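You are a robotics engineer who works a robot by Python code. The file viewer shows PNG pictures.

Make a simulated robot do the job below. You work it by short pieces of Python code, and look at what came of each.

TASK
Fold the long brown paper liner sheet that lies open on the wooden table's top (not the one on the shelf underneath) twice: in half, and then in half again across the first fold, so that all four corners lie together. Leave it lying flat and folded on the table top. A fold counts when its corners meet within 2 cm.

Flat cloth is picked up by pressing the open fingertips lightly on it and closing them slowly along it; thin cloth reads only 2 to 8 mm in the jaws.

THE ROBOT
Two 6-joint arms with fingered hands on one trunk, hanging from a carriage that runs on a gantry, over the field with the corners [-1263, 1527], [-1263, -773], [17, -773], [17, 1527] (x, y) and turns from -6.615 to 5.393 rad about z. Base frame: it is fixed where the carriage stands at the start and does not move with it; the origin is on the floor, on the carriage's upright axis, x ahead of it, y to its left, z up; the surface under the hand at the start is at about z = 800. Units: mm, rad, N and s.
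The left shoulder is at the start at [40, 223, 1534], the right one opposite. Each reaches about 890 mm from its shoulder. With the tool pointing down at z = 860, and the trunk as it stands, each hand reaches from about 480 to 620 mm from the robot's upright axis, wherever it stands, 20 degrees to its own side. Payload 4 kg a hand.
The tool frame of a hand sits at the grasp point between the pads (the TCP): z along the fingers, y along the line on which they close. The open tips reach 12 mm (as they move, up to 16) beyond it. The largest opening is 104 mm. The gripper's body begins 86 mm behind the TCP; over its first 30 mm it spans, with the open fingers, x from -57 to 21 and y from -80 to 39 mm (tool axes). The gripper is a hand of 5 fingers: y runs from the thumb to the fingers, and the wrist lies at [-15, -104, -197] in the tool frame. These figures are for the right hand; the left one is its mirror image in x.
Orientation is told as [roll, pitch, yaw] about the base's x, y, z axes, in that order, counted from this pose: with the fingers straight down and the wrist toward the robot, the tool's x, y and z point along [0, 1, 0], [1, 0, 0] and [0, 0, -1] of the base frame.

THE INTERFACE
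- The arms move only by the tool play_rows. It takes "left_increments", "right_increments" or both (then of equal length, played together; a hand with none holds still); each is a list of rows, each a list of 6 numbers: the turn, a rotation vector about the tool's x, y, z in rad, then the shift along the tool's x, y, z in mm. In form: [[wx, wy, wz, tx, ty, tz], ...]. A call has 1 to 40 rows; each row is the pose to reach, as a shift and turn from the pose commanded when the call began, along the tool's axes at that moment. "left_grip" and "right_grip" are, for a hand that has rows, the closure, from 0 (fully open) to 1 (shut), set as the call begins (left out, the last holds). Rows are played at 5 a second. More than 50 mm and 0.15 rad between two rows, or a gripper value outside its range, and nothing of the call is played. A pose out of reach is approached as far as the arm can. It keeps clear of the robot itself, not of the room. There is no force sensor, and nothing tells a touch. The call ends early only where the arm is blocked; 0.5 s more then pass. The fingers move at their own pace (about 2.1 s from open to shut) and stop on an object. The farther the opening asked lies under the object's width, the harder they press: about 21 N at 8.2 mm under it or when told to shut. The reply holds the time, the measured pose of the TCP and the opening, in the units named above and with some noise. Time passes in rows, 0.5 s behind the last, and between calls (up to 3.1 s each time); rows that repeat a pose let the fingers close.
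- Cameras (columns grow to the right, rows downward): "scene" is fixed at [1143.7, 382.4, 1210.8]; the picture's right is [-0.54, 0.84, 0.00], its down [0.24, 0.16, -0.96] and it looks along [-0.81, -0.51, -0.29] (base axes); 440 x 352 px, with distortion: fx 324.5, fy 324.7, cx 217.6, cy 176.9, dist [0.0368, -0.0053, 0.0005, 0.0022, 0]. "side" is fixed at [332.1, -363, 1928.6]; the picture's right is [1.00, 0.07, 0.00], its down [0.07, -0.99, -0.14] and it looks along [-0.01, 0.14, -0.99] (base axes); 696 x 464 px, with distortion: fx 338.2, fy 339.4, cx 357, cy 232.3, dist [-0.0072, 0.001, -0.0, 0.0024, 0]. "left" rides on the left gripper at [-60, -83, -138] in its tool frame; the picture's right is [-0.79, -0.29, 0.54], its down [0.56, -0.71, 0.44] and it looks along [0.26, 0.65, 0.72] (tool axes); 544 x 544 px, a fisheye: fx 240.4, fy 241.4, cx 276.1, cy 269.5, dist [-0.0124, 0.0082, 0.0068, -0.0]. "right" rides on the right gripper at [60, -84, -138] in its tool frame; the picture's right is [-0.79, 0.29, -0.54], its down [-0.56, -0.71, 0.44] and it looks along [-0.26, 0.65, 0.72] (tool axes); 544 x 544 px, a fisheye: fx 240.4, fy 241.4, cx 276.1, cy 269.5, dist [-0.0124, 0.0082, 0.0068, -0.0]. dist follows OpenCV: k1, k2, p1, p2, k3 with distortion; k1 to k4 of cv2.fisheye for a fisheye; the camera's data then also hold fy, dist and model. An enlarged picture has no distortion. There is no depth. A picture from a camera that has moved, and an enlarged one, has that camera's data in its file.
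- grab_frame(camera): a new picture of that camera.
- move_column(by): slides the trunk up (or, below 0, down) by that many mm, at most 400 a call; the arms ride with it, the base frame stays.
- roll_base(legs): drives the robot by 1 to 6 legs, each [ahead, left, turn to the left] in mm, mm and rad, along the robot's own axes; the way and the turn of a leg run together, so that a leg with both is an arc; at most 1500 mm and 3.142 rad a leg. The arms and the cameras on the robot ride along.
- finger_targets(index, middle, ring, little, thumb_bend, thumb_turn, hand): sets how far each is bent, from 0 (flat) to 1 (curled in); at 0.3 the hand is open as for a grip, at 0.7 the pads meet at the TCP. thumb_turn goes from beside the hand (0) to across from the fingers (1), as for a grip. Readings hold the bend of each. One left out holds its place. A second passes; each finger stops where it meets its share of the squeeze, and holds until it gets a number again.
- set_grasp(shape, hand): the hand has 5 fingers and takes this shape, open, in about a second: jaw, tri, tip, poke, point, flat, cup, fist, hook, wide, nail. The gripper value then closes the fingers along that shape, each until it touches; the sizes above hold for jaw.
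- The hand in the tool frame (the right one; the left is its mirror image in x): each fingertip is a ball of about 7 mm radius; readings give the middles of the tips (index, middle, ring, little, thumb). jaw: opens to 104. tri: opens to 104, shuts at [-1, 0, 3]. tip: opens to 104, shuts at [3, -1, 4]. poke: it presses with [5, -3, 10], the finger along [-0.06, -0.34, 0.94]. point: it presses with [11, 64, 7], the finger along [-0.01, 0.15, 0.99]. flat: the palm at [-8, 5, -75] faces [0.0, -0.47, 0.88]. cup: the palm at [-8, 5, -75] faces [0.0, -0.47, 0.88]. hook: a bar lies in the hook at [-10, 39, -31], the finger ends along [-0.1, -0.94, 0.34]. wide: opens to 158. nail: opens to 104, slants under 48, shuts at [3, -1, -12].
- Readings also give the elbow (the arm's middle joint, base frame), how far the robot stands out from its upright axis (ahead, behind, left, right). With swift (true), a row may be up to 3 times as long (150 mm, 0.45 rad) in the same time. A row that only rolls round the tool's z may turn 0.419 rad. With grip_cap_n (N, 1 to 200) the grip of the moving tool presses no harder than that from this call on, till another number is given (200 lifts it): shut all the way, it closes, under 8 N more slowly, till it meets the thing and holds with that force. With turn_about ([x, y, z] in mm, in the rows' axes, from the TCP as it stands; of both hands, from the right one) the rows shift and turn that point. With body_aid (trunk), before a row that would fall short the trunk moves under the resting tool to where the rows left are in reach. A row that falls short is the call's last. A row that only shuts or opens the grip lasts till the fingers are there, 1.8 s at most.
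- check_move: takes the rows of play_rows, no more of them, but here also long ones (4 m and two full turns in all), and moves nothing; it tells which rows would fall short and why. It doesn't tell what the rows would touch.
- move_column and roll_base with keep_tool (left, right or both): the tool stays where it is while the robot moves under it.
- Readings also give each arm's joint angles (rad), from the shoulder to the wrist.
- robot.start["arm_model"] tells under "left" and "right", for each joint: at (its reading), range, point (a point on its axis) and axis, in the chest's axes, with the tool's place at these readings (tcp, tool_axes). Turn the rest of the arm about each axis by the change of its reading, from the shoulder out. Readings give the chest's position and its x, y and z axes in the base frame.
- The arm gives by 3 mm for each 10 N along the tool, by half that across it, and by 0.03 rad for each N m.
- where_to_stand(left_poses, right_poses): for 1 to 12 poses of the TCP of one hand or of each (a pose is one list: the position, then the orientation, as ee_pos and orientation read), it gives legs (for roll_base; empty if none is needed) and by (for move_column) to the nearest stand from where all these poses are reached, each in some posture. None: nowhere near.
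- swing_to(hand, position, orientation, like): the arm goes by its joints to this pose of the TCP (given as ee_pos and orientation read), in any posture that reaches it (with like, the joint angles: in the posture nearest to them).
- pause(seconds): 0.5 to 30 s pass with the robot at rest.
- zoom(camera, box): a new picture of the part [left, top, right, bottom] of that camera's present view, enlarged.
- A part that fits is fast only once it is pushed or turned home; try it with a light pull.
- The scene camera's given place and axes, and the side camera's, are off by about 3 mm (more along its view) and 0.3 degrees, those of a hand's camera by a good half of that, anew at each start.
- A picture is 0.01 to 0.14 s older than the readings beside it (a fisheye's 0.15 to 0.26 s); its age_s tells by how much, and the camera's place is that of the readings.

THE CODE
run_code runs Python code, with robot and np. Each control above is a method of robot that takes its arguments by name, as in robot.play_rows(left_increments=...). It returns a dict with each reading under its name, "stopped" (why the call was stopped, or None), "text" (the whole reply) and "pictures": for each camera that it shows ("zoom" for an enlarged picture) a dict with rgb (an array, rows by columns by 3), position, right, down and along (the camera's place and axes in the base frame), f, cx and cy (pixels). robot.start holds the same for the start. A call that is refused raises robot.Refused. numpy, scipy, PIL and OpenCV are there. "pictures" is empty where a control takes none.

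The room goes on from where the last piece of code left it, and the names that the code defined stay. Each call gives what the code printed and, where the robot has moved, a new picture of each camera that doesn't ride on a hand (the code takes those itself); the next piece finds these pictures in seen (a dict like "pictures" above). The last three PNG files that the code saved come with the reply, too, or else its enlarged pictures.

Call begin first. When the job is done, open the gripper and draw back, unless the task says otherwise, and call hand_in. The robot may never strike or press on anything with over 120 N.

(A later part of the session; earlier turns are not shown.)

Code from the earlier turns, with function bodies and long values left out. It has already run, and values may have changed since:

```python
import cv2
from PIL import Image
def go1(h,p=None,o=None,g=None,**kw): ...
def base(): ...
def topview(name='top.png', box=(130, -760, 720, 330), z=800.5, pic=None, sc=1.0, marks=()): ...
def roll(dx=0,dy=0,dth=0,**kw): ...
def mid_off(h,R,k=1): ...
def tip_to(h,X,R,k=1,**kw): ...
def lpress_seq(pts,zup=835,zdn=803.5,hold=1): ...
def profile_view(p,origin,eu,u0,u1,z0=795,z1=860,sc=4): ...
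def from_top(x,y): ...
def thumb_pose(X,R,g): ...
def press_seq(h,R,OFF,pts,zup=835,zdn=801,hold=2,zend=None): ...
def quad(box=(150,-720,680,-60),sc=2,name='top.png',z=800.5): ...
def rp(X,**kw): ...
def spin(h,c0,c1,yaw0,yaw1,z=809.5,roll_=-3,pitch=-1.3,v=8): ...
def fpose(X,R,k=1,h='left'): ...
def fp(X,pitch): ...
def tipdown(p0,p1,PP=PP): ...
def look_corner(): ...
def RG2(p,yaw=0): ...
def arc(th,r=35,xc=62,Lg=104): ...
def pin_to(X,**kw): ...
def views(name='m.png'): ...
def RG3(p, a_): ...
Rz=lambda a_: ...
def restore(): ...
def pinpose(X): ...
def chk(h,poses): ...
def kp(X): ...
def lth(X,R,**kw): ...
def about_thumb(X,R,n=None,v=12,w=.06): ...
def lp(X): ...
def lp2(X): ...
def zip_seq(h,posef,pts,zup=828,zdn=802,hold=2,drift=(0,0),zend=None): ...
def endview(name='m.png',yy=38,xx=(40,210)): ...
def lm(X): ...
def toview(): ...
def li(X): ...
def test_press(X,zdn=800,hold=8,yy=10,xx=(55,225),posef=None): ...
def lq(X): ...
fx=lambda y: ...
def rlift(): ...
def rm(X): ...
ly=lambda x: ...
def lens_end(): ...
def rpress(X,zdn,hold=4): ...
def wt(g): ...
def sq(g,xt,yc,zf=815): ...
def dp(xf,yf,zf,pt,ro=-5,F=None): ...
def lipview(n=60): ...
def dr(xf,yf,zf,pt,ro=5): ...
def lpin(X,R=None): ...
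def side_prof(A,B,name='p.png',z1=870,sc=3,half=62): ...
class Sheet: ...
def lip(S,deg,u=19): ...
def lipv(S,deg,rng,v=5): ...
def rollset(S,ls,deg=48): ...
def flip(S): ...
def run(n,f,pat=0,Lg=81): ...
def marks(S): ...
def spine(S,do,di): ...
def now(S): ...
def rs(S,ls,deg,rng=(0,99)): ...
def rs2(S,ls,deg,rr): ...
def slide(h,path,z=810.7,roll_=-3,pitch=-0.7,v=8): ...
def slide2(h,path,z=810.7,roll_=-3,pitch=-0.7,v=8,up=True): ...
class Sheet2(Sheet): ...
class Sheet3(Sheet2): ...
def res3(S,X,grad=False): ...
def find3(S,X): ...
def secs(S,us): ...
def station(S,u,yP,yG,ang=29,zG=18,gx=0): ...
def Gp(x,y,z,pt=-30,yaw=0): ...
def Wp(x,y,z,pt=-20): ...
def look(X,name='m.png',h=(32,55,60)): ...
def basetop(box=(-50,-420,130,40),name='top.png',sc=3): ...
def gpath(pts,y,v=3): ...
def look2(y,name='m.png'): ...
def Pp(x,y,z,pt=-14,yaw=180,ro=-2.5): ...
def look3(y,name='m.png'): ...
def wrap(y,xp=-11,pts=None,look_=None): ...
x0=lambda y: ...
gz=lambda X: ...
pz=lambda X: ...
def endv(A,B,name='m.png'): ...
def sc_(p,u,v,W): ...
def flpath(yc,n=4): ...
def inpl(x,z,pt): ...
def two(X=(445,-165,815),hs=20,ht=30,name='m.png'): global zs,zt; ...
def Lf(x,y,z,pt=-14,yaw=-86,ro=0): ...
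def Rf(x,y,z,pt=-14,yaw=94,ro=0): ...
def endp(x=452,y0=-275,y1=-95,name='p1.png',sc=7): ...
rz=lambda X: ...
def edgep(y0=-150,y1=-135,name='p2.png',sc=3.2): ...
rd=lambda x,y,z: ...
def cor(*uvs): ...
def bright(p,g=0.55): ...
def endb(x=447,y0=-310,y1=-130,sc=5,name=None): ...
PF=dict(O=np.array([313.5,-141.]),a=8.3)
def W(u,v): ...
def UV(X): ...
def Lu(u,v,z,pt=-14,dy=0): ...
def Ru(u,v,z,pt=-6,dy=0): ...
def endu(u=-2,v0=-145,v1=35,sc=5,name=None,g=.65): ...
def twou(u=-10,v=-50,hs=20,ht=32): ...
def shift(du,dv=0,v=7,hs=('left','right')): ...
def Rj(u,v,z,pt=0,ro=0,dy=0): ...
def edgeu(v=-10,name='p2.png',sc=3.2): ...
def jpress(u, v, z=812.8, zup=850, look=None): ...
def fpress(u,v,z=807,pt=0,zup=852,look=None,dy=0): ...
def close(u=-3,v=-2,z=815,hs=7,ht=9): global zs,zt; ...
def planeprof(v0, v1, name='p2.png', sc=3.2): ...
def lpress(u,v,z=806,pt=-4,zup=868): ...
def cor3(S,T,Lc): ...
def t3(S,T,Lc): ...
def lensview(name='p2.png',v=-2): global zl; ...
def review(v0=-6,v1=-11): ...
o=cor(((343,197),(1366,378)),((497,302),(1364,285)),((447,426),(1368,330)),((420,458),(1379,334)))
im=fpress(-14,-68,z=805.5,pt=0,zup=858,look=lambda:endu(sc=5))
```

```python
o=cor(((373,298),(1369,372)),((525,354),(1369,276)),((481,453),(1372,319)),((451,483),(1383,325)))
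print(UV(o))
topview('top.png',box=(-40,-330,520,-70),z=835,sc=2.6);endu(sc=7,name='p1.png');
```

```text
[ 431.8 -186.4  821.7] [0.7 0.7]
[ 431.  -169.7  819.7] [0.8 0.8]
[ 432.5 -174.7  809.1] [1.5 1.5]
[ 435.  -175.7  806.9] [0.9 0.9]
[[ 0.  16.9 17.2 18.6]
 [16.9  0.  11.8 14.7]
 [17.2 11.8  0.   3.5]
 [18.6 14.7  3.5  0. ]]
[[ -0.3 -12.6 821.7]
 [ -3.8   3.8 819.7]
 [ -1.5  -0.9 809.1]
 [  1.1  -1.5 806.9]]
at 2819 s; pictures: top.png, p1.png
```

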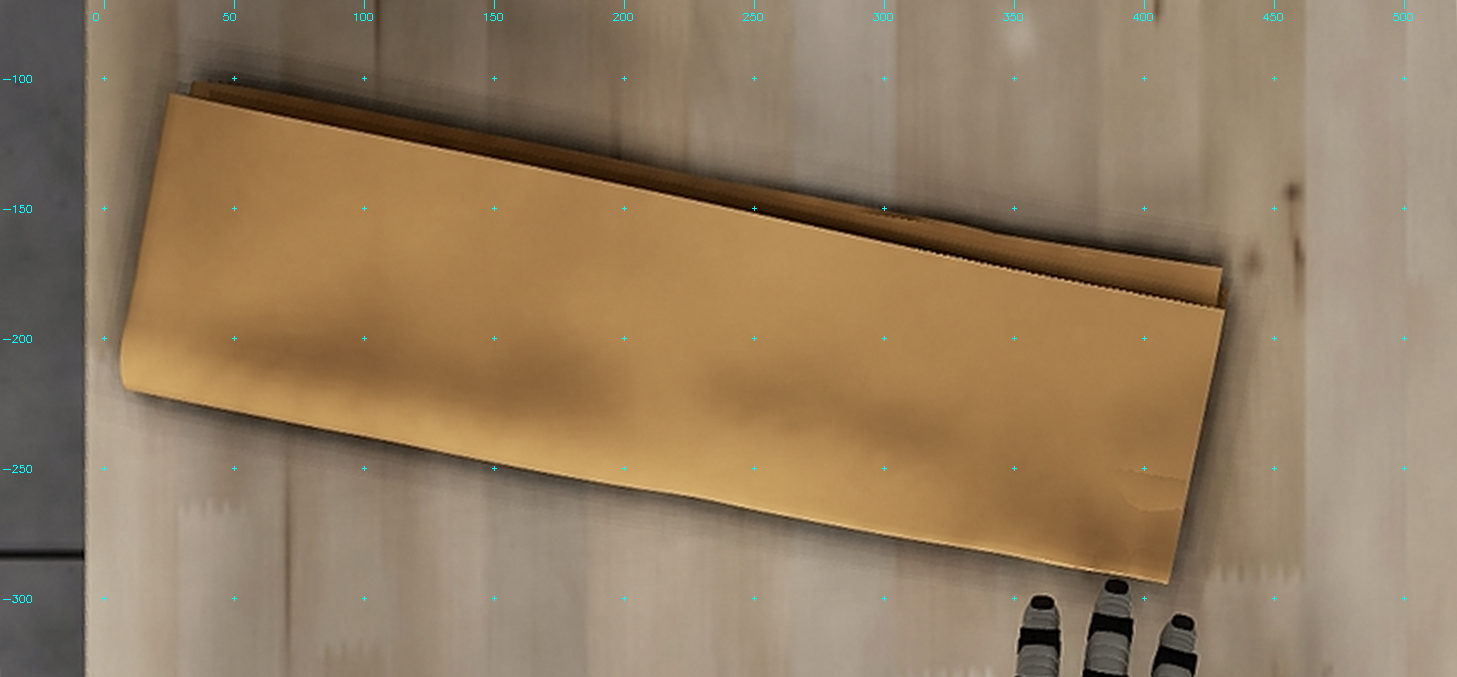

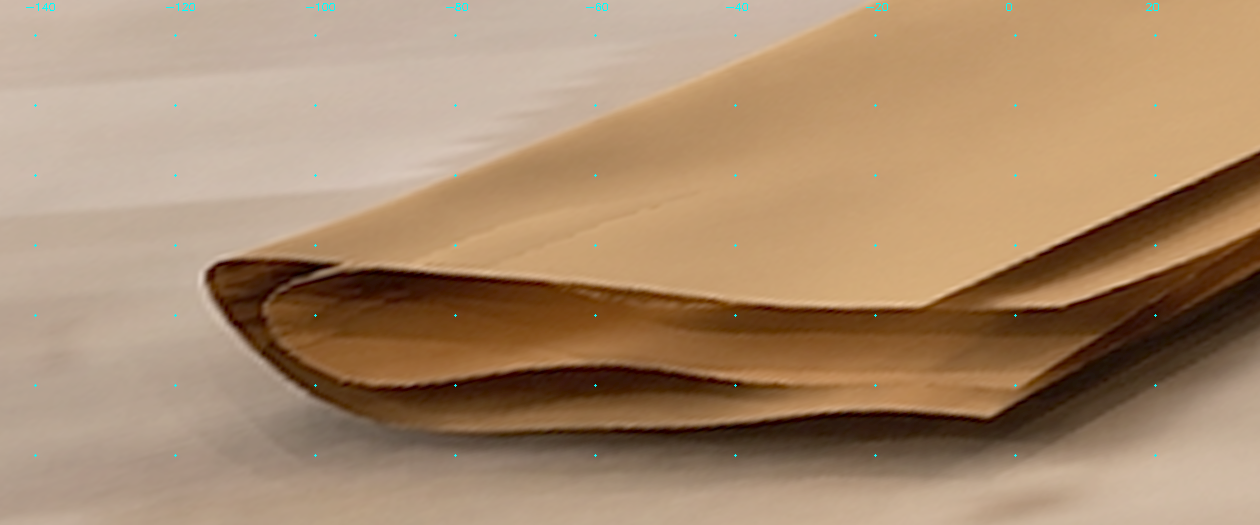

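```python
PF['O']=np.array([435.,-175.7]);PF['a']=-10.2
go1('left',*Lu(-320,55,880),v=30)
t=chk('left',[Lu(-365,-78,868),Lu(-365,-78,806)]);print(t[:150])
if 'short' not in t[:60]:
    lpress(-365,-78,z=806,pt=-14)
    go1('left',*Lu(-300,70,890),v=20)
    review(-4,-11)
```

```text
every row is in reach
left fingertips at the last pose, as now bent (base frame): [[40.0, -172.0, 810.0], [62.0, -188.0, 808.0], [88.0, -183.0, 810.0]
[[-389.2, -66.8, 809.6], [-364.1, -78.7, 810.3], [-339.1, -67.4, 811.3]]
at 2831 s; pictures: scene, side, top.png, m.png, p2.png
```

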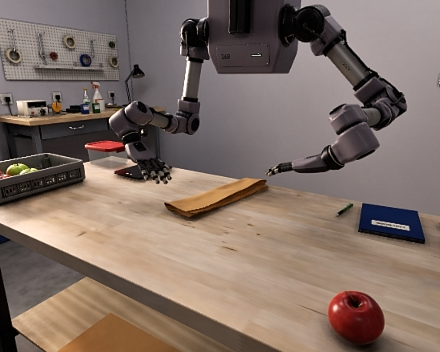

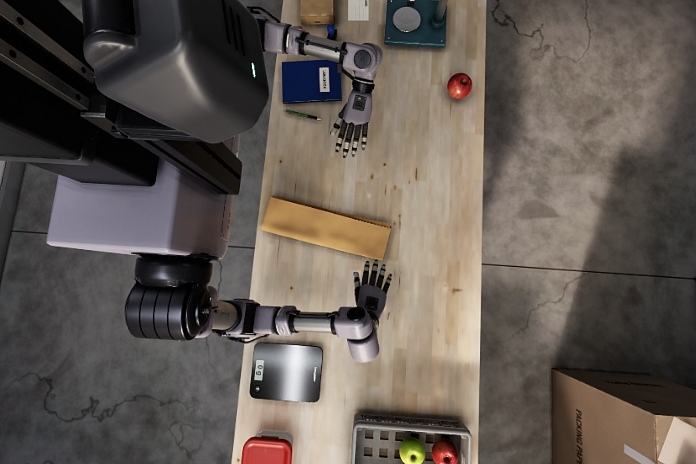

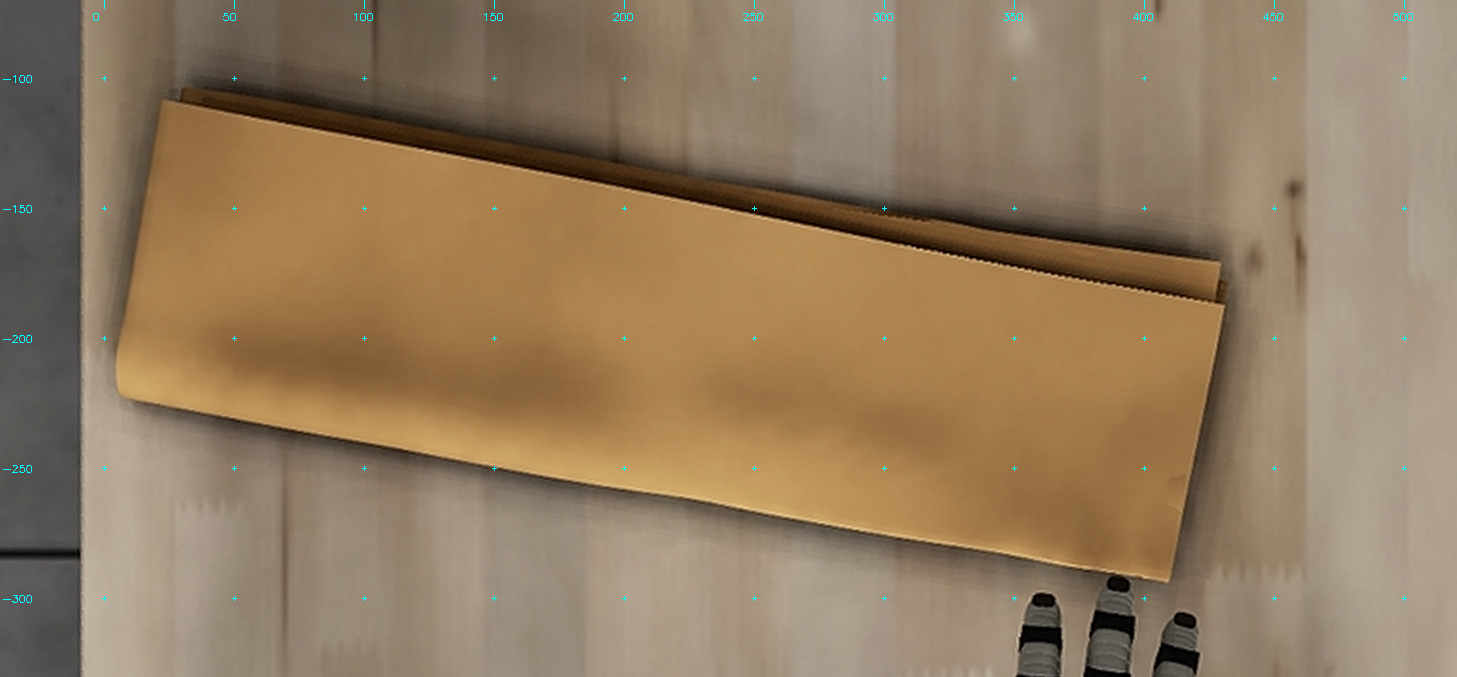

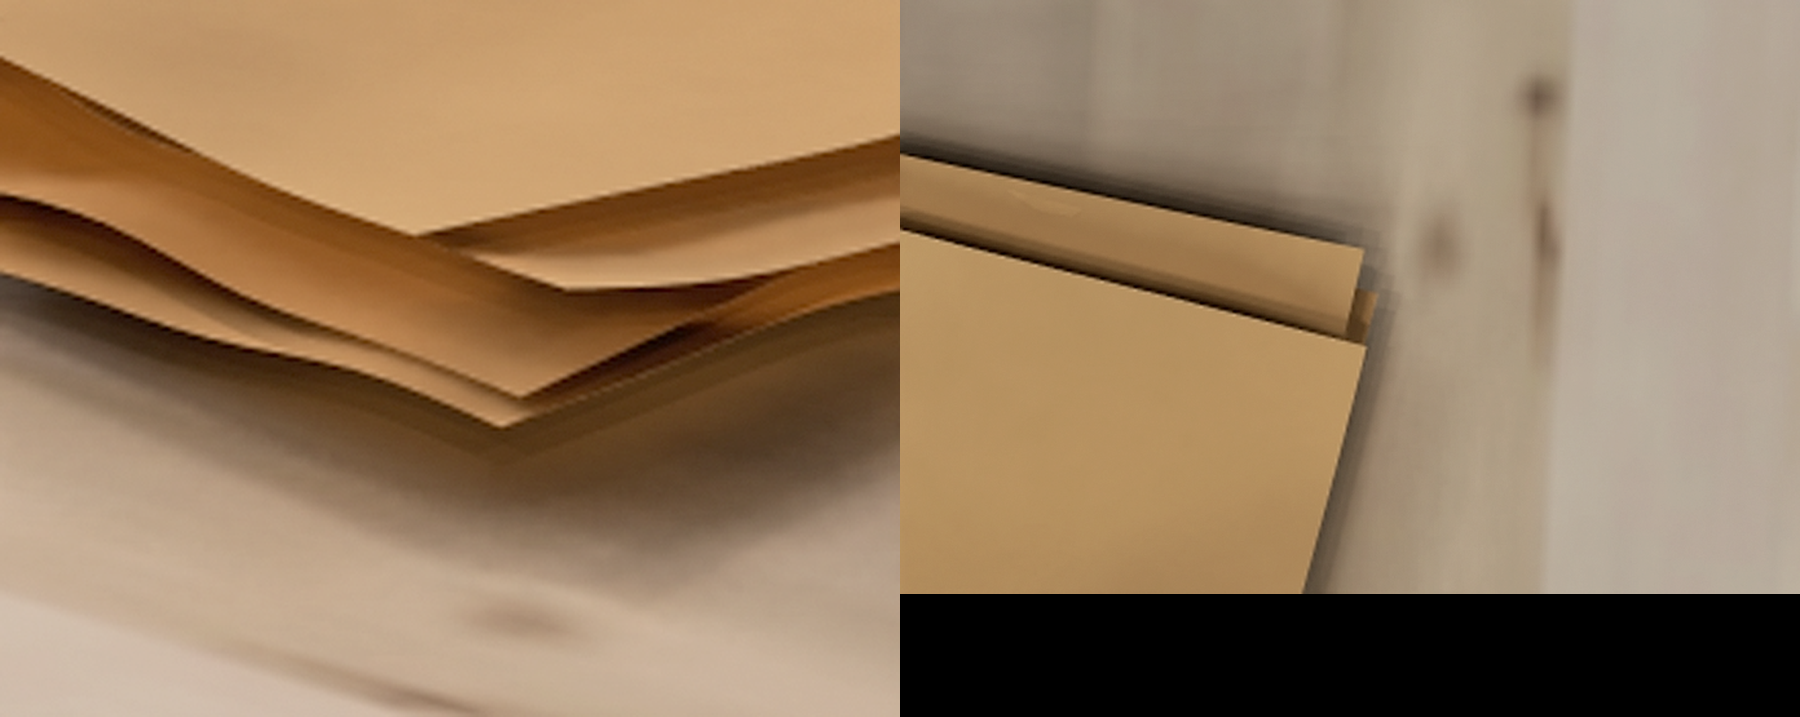

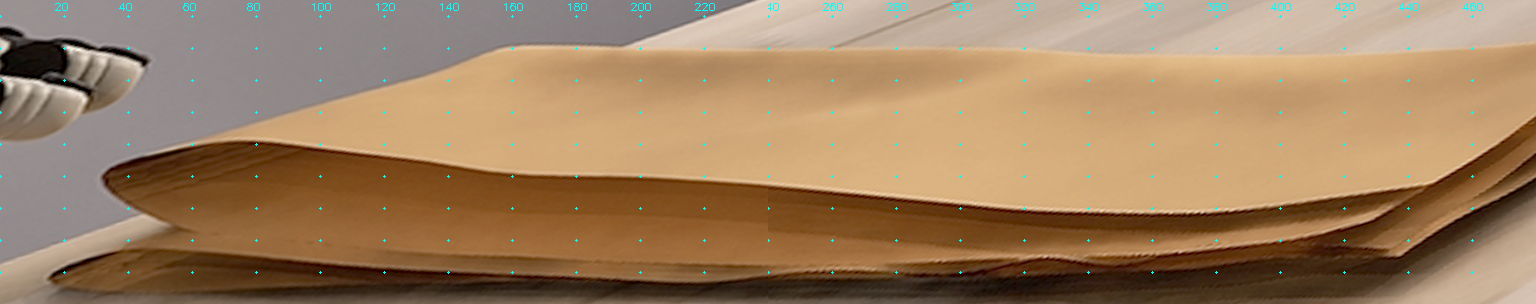

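```python
o=cor(((414,236),(1367,347)),((567,290),(1364,249)),((523,397),(1366,290)),((502,427),(1378,295)))
print(UV(o));endu(sc=7,name='p1.png')
print(UV(np.array([[25.8,-110.3,840],[60,-117,840]])))
lensview(v=-7);
```

```text
[ 430.8 -186.2  827.6] [0.9 0.9]
[ 429.6 -169.4  825.6] [0.8 0.8]
[ 431.1 -174.2  814.4] [1.2 1.2]
[ 433.5 -174.6  812.2] [1. 1.]
[[ 0.  17.  17.9 19.5]
 [17.   0.  12.3 14.9]
 [17.9 12.3  0.   3.3]
 [19.5 14.9  3.3  0. ]]
[[ -2.3 -11.1 827.6]
 [ -6.4   5.3 825.6]
 [ -4.1   0.8 814.4]
 [ -1.7   0.8 812.2]]
[[-414.3   -8.1  840. ]
 [-379.5   -8.6  840. ]]
at 2835 s; pictures: scene, side, p1.png, p2.png
```

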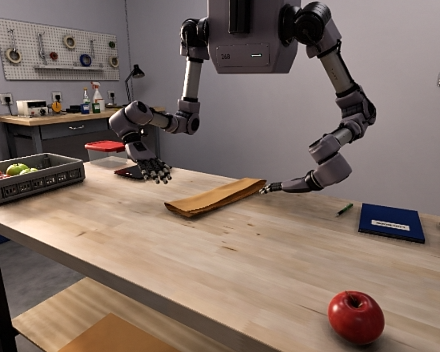

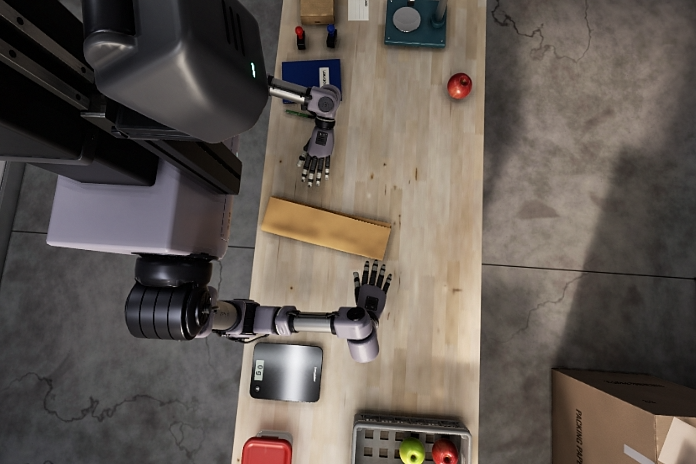

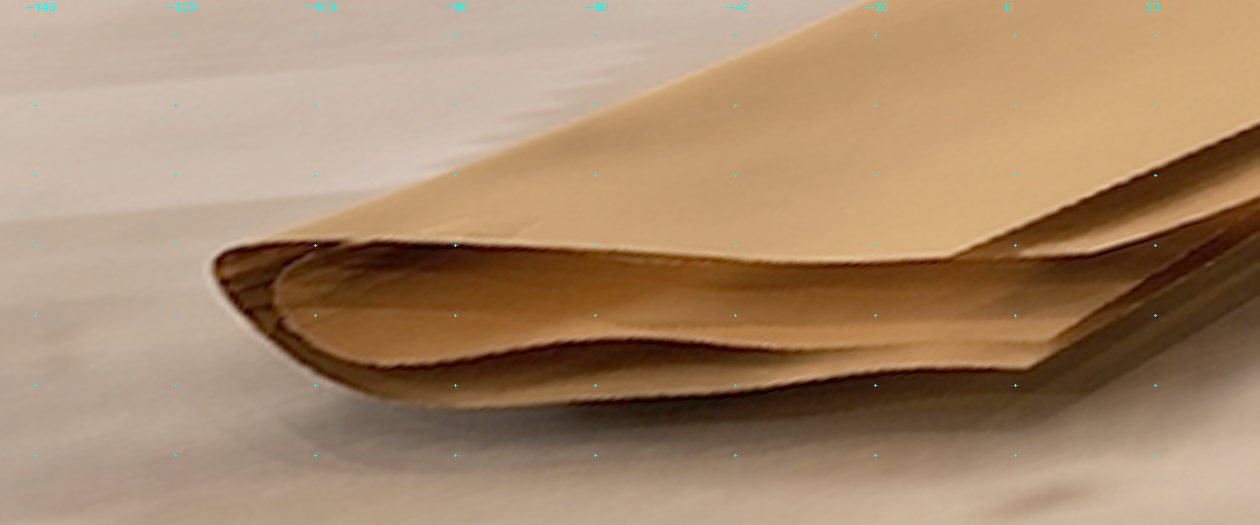

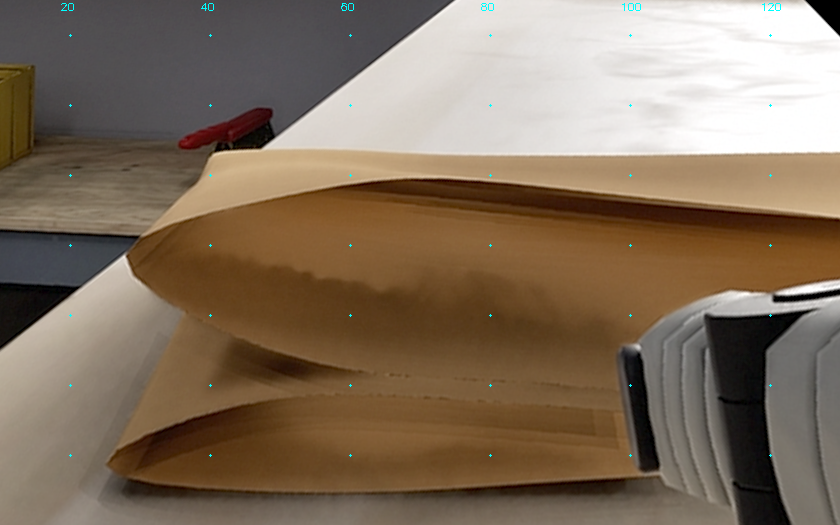

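```python
go1('left',*Lu(-300,70,880),v=20);go1('left',*Lu(-200,170,960),v=35)
PF['O']=np.array([433.7,-174.8]);PF['a']=-9.7
im=fpress(-30,-75,z=806.5,pt=4,zup=858,look=lambda:endu(sc=5))
go1('right',*Ru(-30,-135,885,pt=0),v=20,w=.08)
Image.fromarray(np.vstack([im,endu(sc=5)])).save('p1.png');close();planeprof(-5,-10);
```

```text
[[-55.5, -85.9, 815.2], [-30.9, -76.1, 809.5], [-5.8, -84.9, 813.8]]
at 2847 s; pictures: scene, side, p1.png, m.png, p2.png
```

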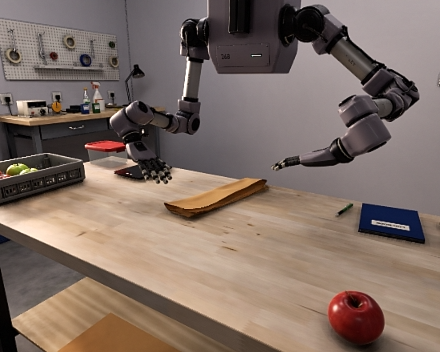

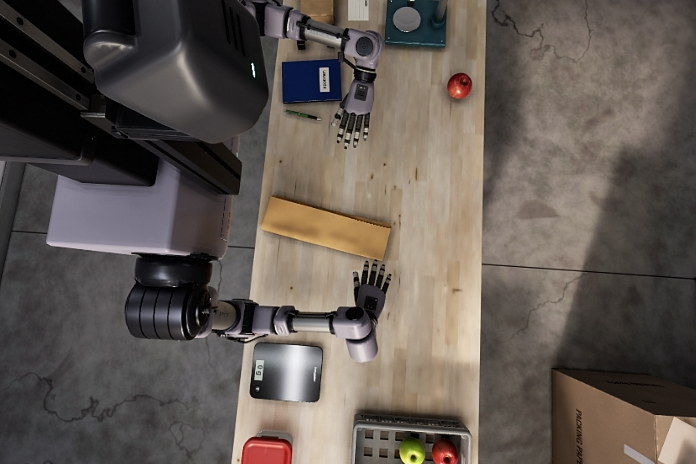

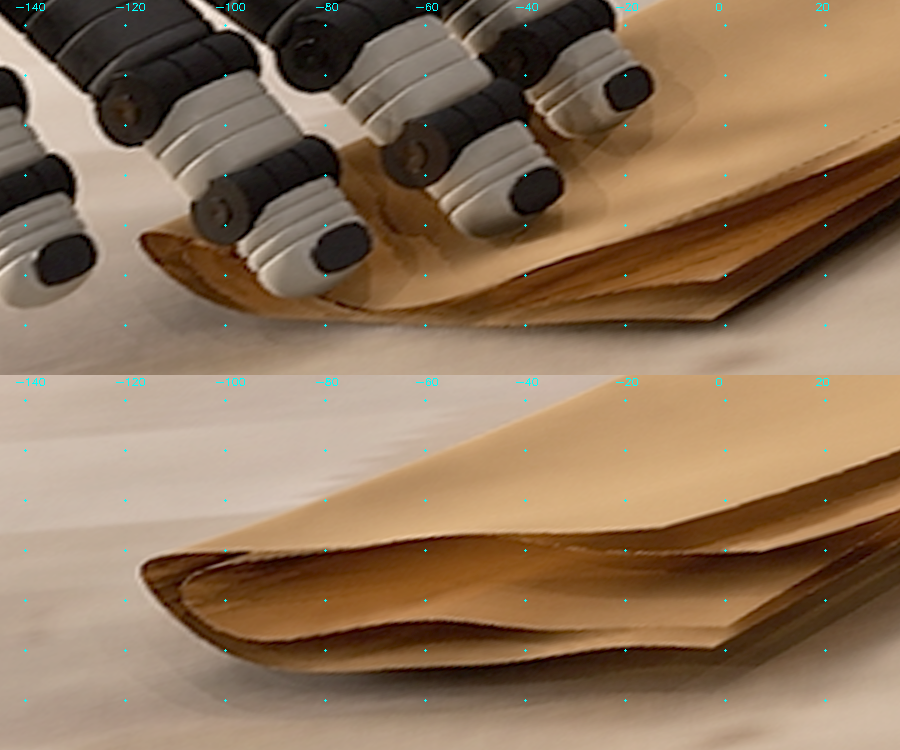

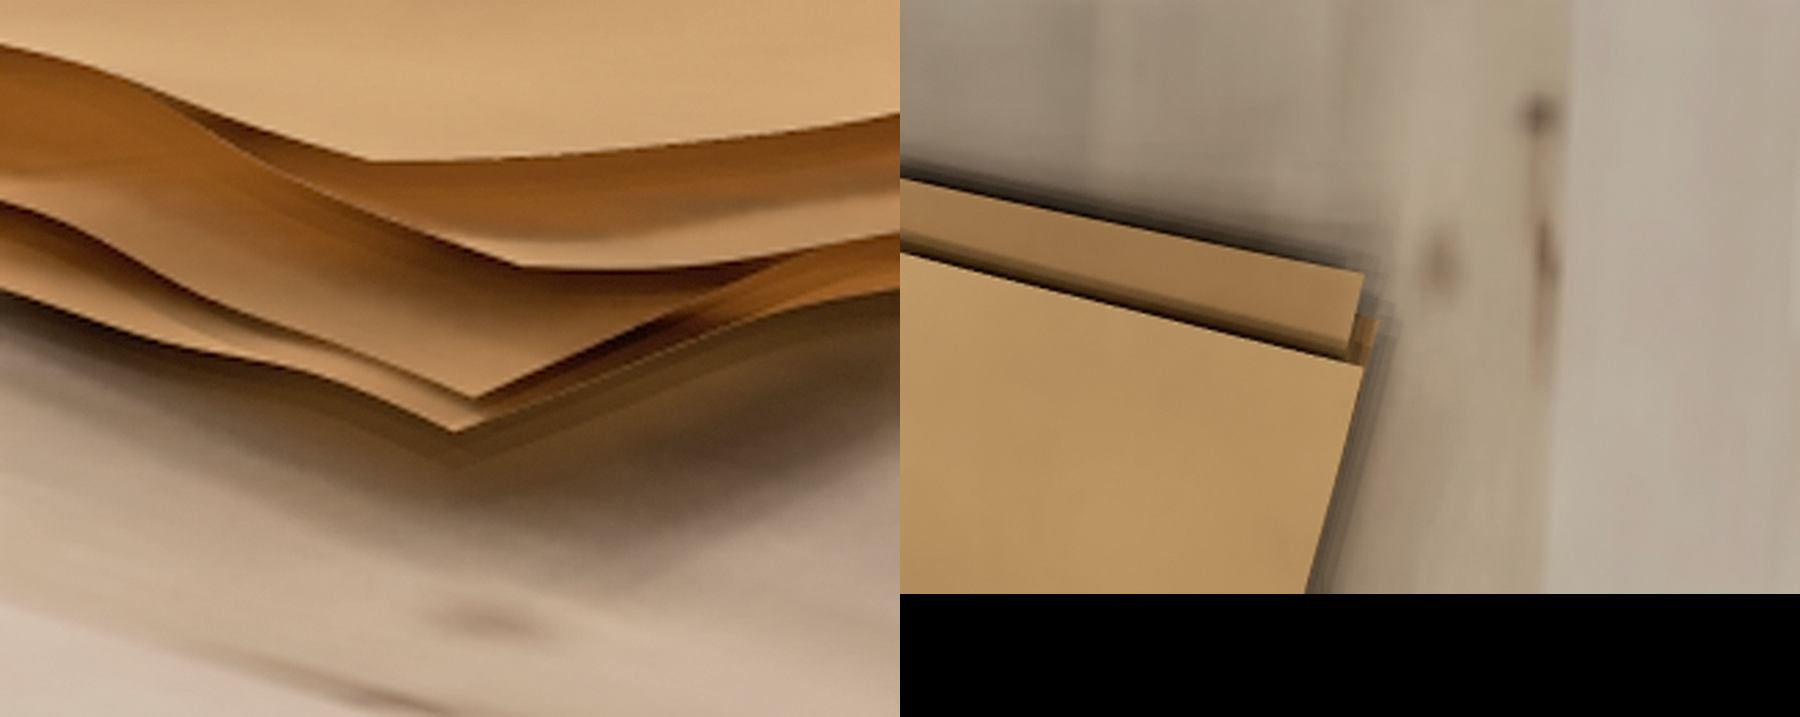

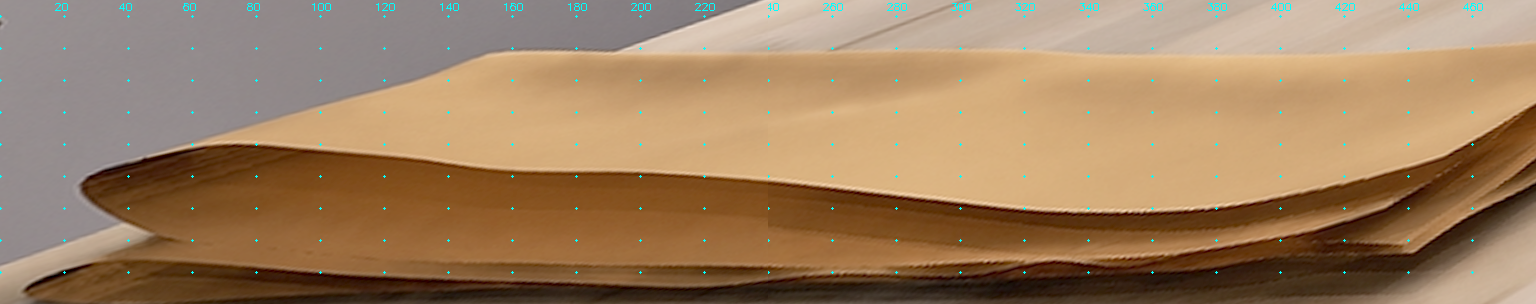

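```python
def quick(im=None,v0=-5,v1=-10):
    e=endu(sc=4);pp=planeprof(v0,v1,name=None,sc=3.0)
    row=np.hstack([im if im is not None else np.zeros_like(e),e]);w=min(row.shape[1],pp.shape[1])
    Image.fromarray(np.vstack([row[:,:w],pp[:,:w]])).save('q.png')
def trial(u,v,z=805.5,pt=0):
    im=fpress(u,v,z=z,pt=pt,zup=856,look=lambda:endu(sc=4))
    go1('right',*Ru(-30,-135,880,pt=0),v=20,w=.08);quick(im)
trial(-22,-60)
```

```text
[[-45.6, -71.1, 813.4], [-21.1, -61.5, 807.7], [4.1, -70.0, 812.2]]
at 2856 s; pictures: scene, side, q.png
```

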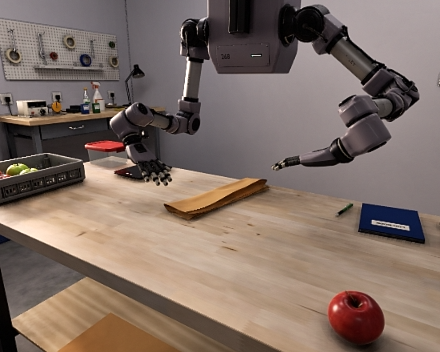

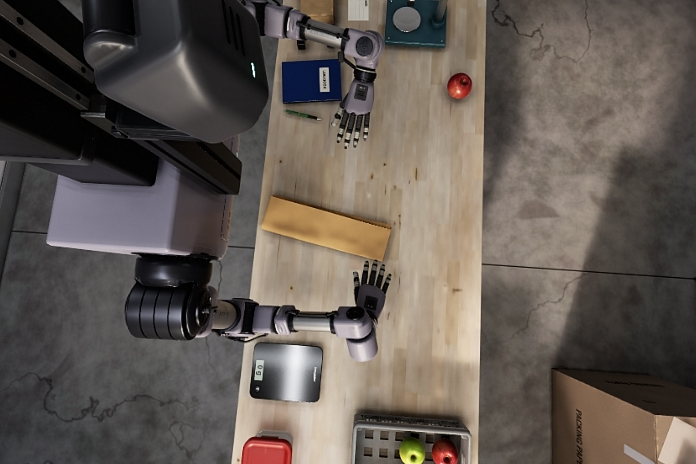

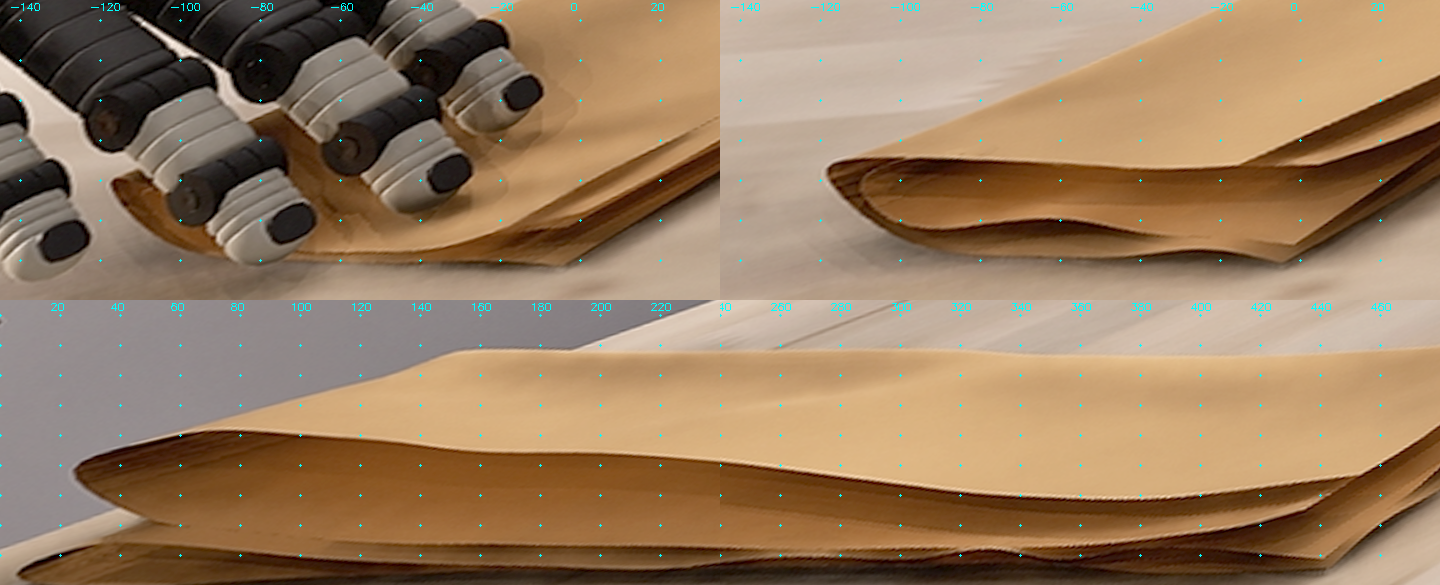

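```python
PF['O']=W(0,-2);trial(-28,-66,z=805,pt=12)
```

```text
Traceback (most recent call last):
  File "code301", line 3, in fpress
    go1('right',*Ru(u,v,zup+8,pt=pt,dy=dy),v=20,w=.08)
    ~~~^^^^^^^^^^^^^^^^^^^^^^^^^^^^^^^^^^^^^^^^^^^^^^^
  File "code5", line 50, in go1
    return go(Rt=pose(h,p,o),rg=g,**kw)
  File "code5", line 47, in go
    return play(interp(CMD['left'],L,n) if L is not None else None,interp(CMD['right'],Rt,n) if Rt is not None else None,lg,rg,**kw)
  File "code21", line 17, in play
    if 'fall short' in t and 'would fall short' in t: raise RuntimeError(t[:500])
                                                      ^^^^^^^^^^^^^^^^^^^^^^^^^^^
RuntimeError: right hand would fall short: row 4 (row 4: the arm would meet the robot's body; short by 12.0 mm and 0.035 rad; another posture of the arm reaches the last pose; with body_aid the robot looks for a place from which the rows are in reach)
right fingertips at the last pose, as now bent (base frame): [[369.0, -244.0, 873.0], [395.0, -240.0, 865.0], [419.0, -251.0, 871.0], [439.0, -274.0, 888.0], [338.0, -273.0, 903.0]]
at 2856 s; pictures: scene, side
```

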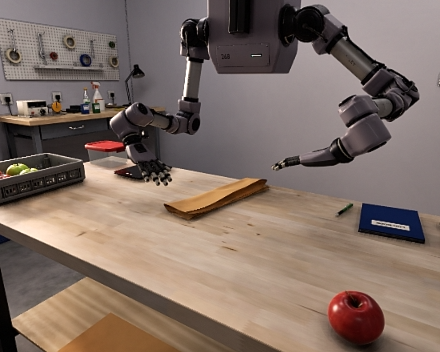

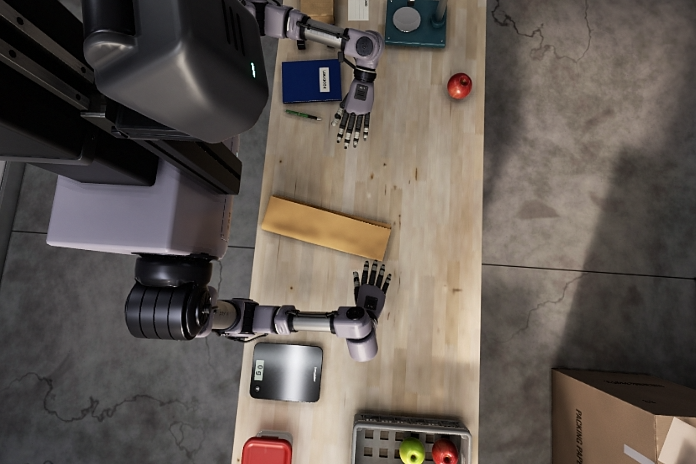

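```python
r=roll(-10,50,0,keep_tool='both');print(r['stopped'],base())
trial(-28,-66,z=805,pt=12)
```

```text
None ((-20.5, -153.1, 0.008), 1373.8)
[[-50.7, -75.0, 813.3], [-25.5, -64.7, 807.3], [-1.0, -74.4, 812.1]]
at 2867 s; pictures: scene, side, q.png
```

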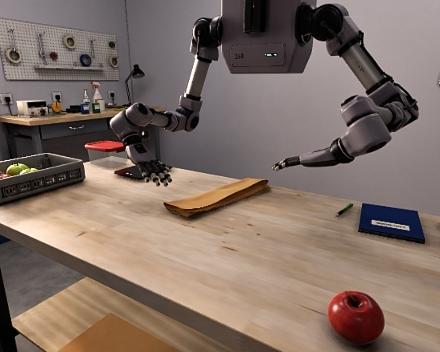

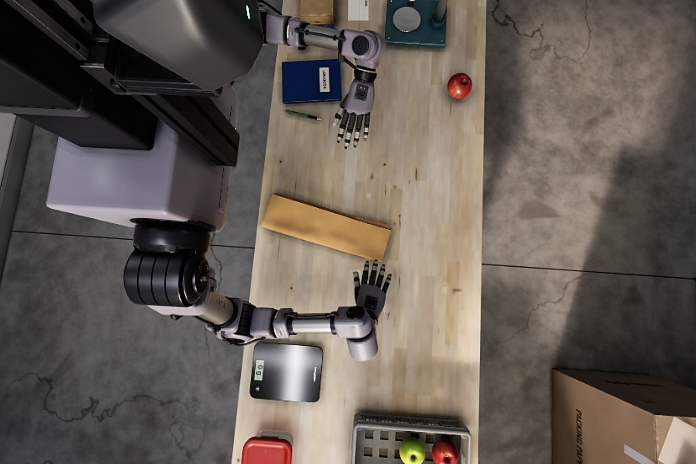

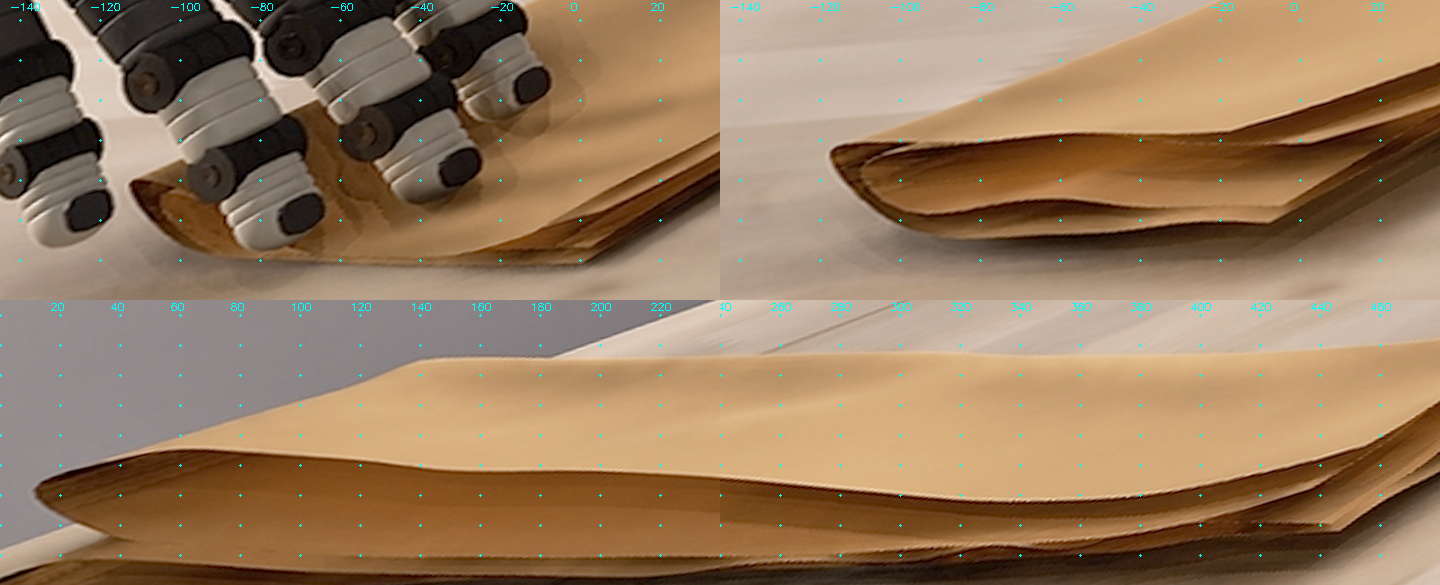

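```python
def autoframe(upd_=True):
    box=(-40,-360,520,-40);sc=2.
    im,raw=topview(None,box=box,z=826,sc=sc)
    hsv=cv2.cvtColor(raw,cv2.COLOR_RGB2HSV);m=((hsv[...,1]>105)&(hsv[...,0]>8)&(hsv[...,0]<25)&(hsv[...,2]>90)).astype(np.uint8)
    m=cv2.morphologyEx(m,cv2.MORPH_OPEN,np.ones((5,5)));n,lab,stt,_=cv2.connectedComponentsWithStats(m);k=1+np.argmax(stt[1:,4]);m=lab==k
    ys,xs=np.nonzero(m);P=np.c_[box[0]+xs/sc,box[3]-ys/sc]
    sp=[];x0,x1=P[:,0].min(),P[:,0].max()
    for x in np.arange(x0+40,x1-70,5):
        q=P[np.abs(P[:,0]-x)<.3];sp.append((x,q[:,1].min()))
    sp=np.array(sp);a=np.degrees(np.arctan(np.polyfit(sp[:,0],sp[:,1],1)[0]))-.3
    eu=np.array([np.cos(np.radians(a)),np.sin(np.radians(a))]);ev=np.array([-eu[1],eu[0]]);U=P@eu;V=P@ev
    vs=np.median((sp@ev)[-8:]);sel=(V>vs+60)&(V<vs+100);ue=np.percentile(U[sel],99.9)
    O=(ue+2)*eu+(vs+120)*ev
    # top layer's edge near the first crease
    if upd_: PF['O']=O;PF['a']=a
    print('frame',O.round(1),round(a,2),'xmin',round(x0,1));return O,a
autoframe()
im=fpress(-30,-95,z=804,pt=0,zup=856,look=lambda:endu(sc=4))
go1('right',*Ru(-30,-135,880,pt=0),v=20,w=.08);autoframe();quick(im);q1=np.array(Image.open('q.png'))
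trial(-30,-70,z=806.5);autoframe()
Image.fromarray(np.vstack([q1[:300],np.array(Image.open('q.png'))])).save('q.png')
```

```text
frame [ 435.8 -181.8] -12.38 xmin 3.0
[[-52.8, -106.0, 811.8], [-27.4, -94.3, 809.5], [-3.1, -105.0, 810.8]]
frame [ 436.2 -184.2] -13.44 xmin 3.5
[[-54.0, -81.4, 813.7], [-28.6, -70.4, 809.5], [-4.3, -80.3, 812.4]]
frame [ 436.  -186.1] -14.51 xmin 3.0
at 2885 s; pictures: scene, side, q.png
```

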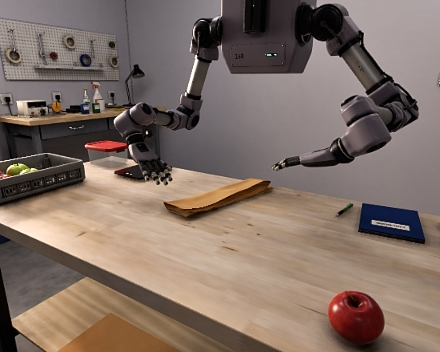

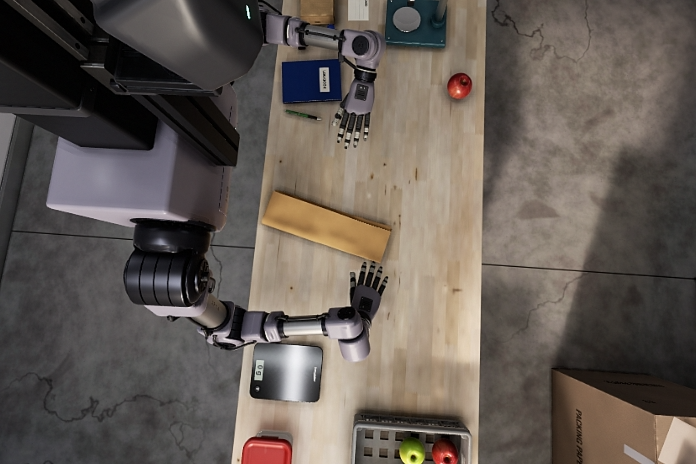

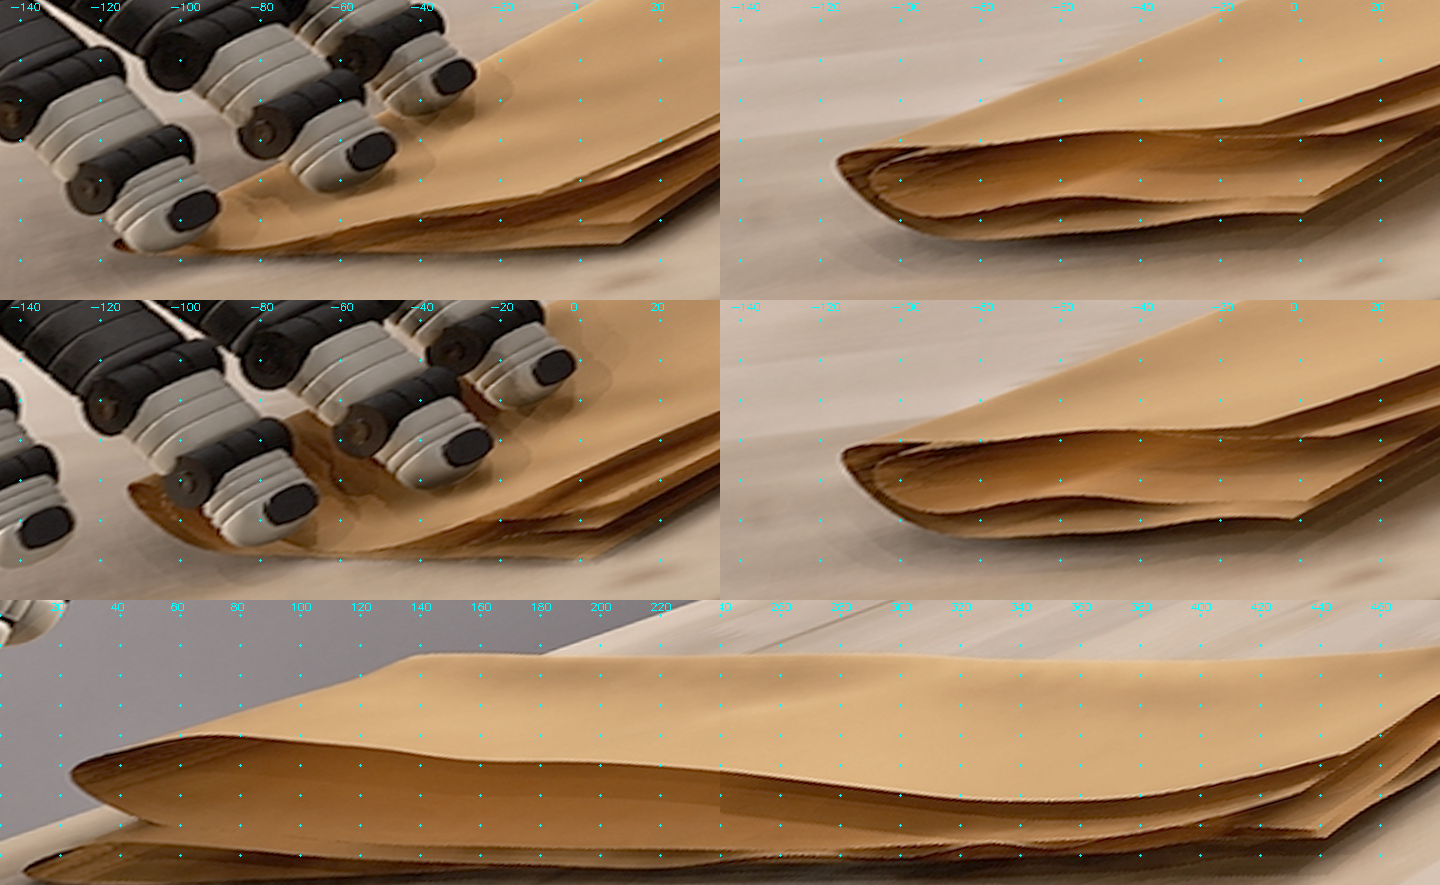

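```python
r=roll(0,-40,0,keep_tool='both');print(r['stopped'],base())
print(chk('right',[Ru(-26,-68,860,pt=0),Ru(-26,-68,806,pt=0)])[:100])
for u_ in (-130,-220): print(chk('left',[Lu(u_,-70,868),Lu(u_,-70,806)])[:100])
go1('right',*Ru(-26,-68,862,pt=0),v=20,w=.08)
go1('right',*Ru(-26,-68,828,pt=0),v=8)
go1('right',*Ru(-26,-68,806,pt=0),v=3)
go1('left',*Lu(-220,20,890),v=30)
lpress(-220,-72,z=806,pt=-14)
lpress(-135,-70,z=806,pt=-14)
im=endu(sc=4)
go1('left',*Lu(-200,170,960),v=35)
go1('right',*Ru(-26,-68,828,pt=0),v=3)
go1('right',*Ru(-26,-68,856,pt=0),v=8)
go1('right',*Ru(-30,-135,880,pt=0),v=20,w=.08);autoframe();quick(im)
```

```text
None ((-17.7, -191.6, 0.006), 1373.8)
every row is in reach
right fingertips at the last pose, as now bent (base frame): [[366.0, -250.0, 
every row is in reach
left fingertips at the last pose, as now bent (base frame): [[272.0, -205.0, 8
every row is in reach
left fingertips at the last pose, as now bent (base frame): [[185.0, -183.0, 8
[[-244.1, -62.0, 807.8], [-218.8, -73.3, 807.7], [-193.9, -64.8, 808.5]]
[[-157.8, -61.5, 808.6], [-132.0, -73.7, 808.5], [-108.0, -62.6, 809.3]]
frame [ 436.3 -187.7] -14.93 xmin 3.0
at 2915 s; pictures: scene, side, q.png
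```

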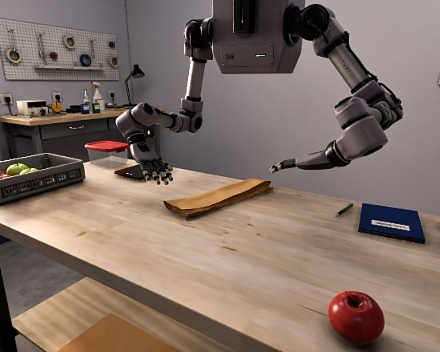

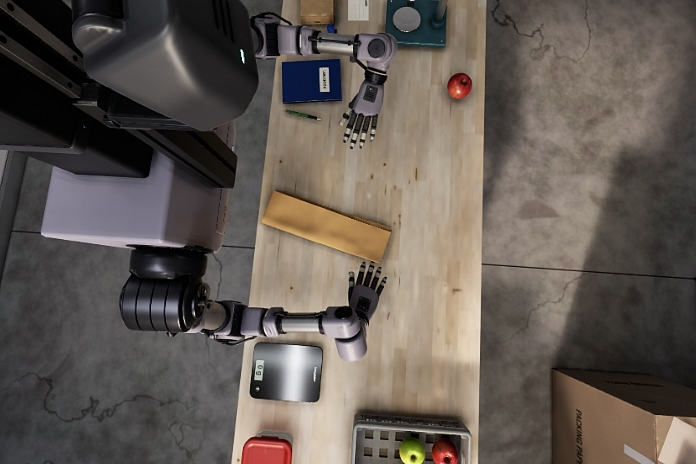

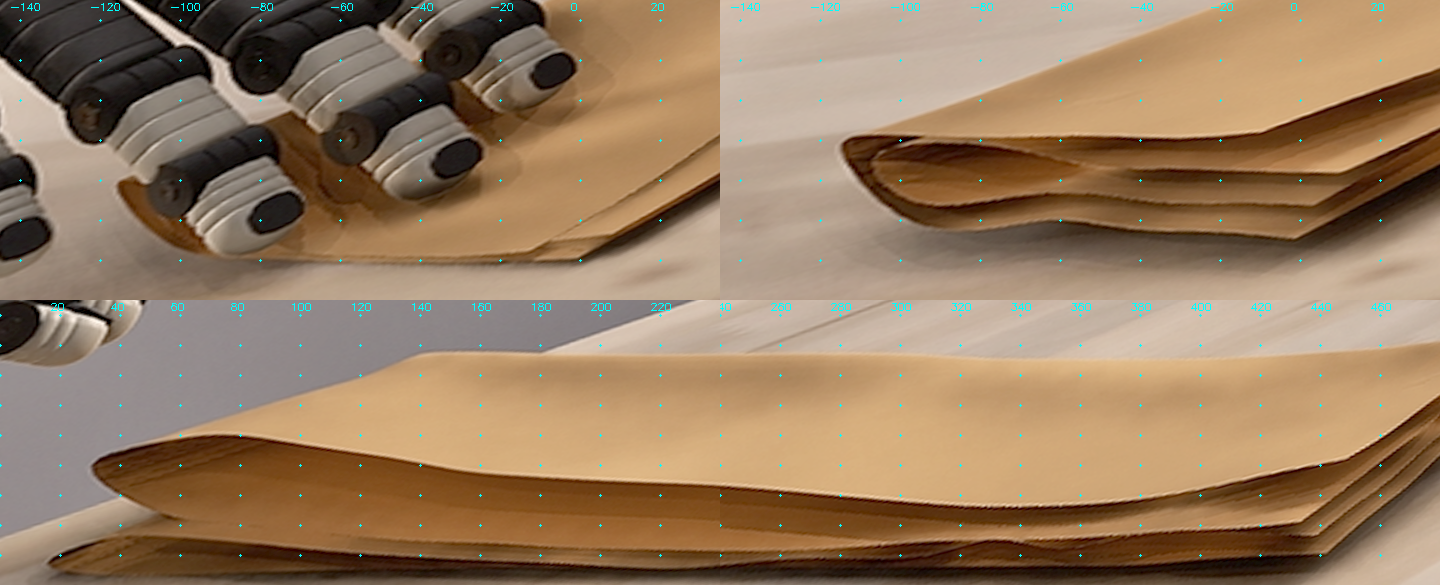

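```python
print(chk('right',[Ru(-14,-22,864,pt=-4),Ru(-14,-22,806,pt=-4)])[:100])
im=fpress(-14,-22,z=806,pt=-4,zup=856,look=lambda:endu(sc=4))
go1('right',*Ru(-30,-135,880,pt=0),v=20,w=.08);autoframe();quick(im)
```

```text
every row is in reach
right fingertips at the last pose, as now bent (base frame): [[389.0, -210.0, 
[[-39.0, -32.9, 812.3], [-14.4, -21.9, 808.3], [10.7, -31.8, 811.2]]
frame [ 436.2 -187.1] -14.72 xmin 3.0
at 2925 s; pictures: scene, side, q.png
```

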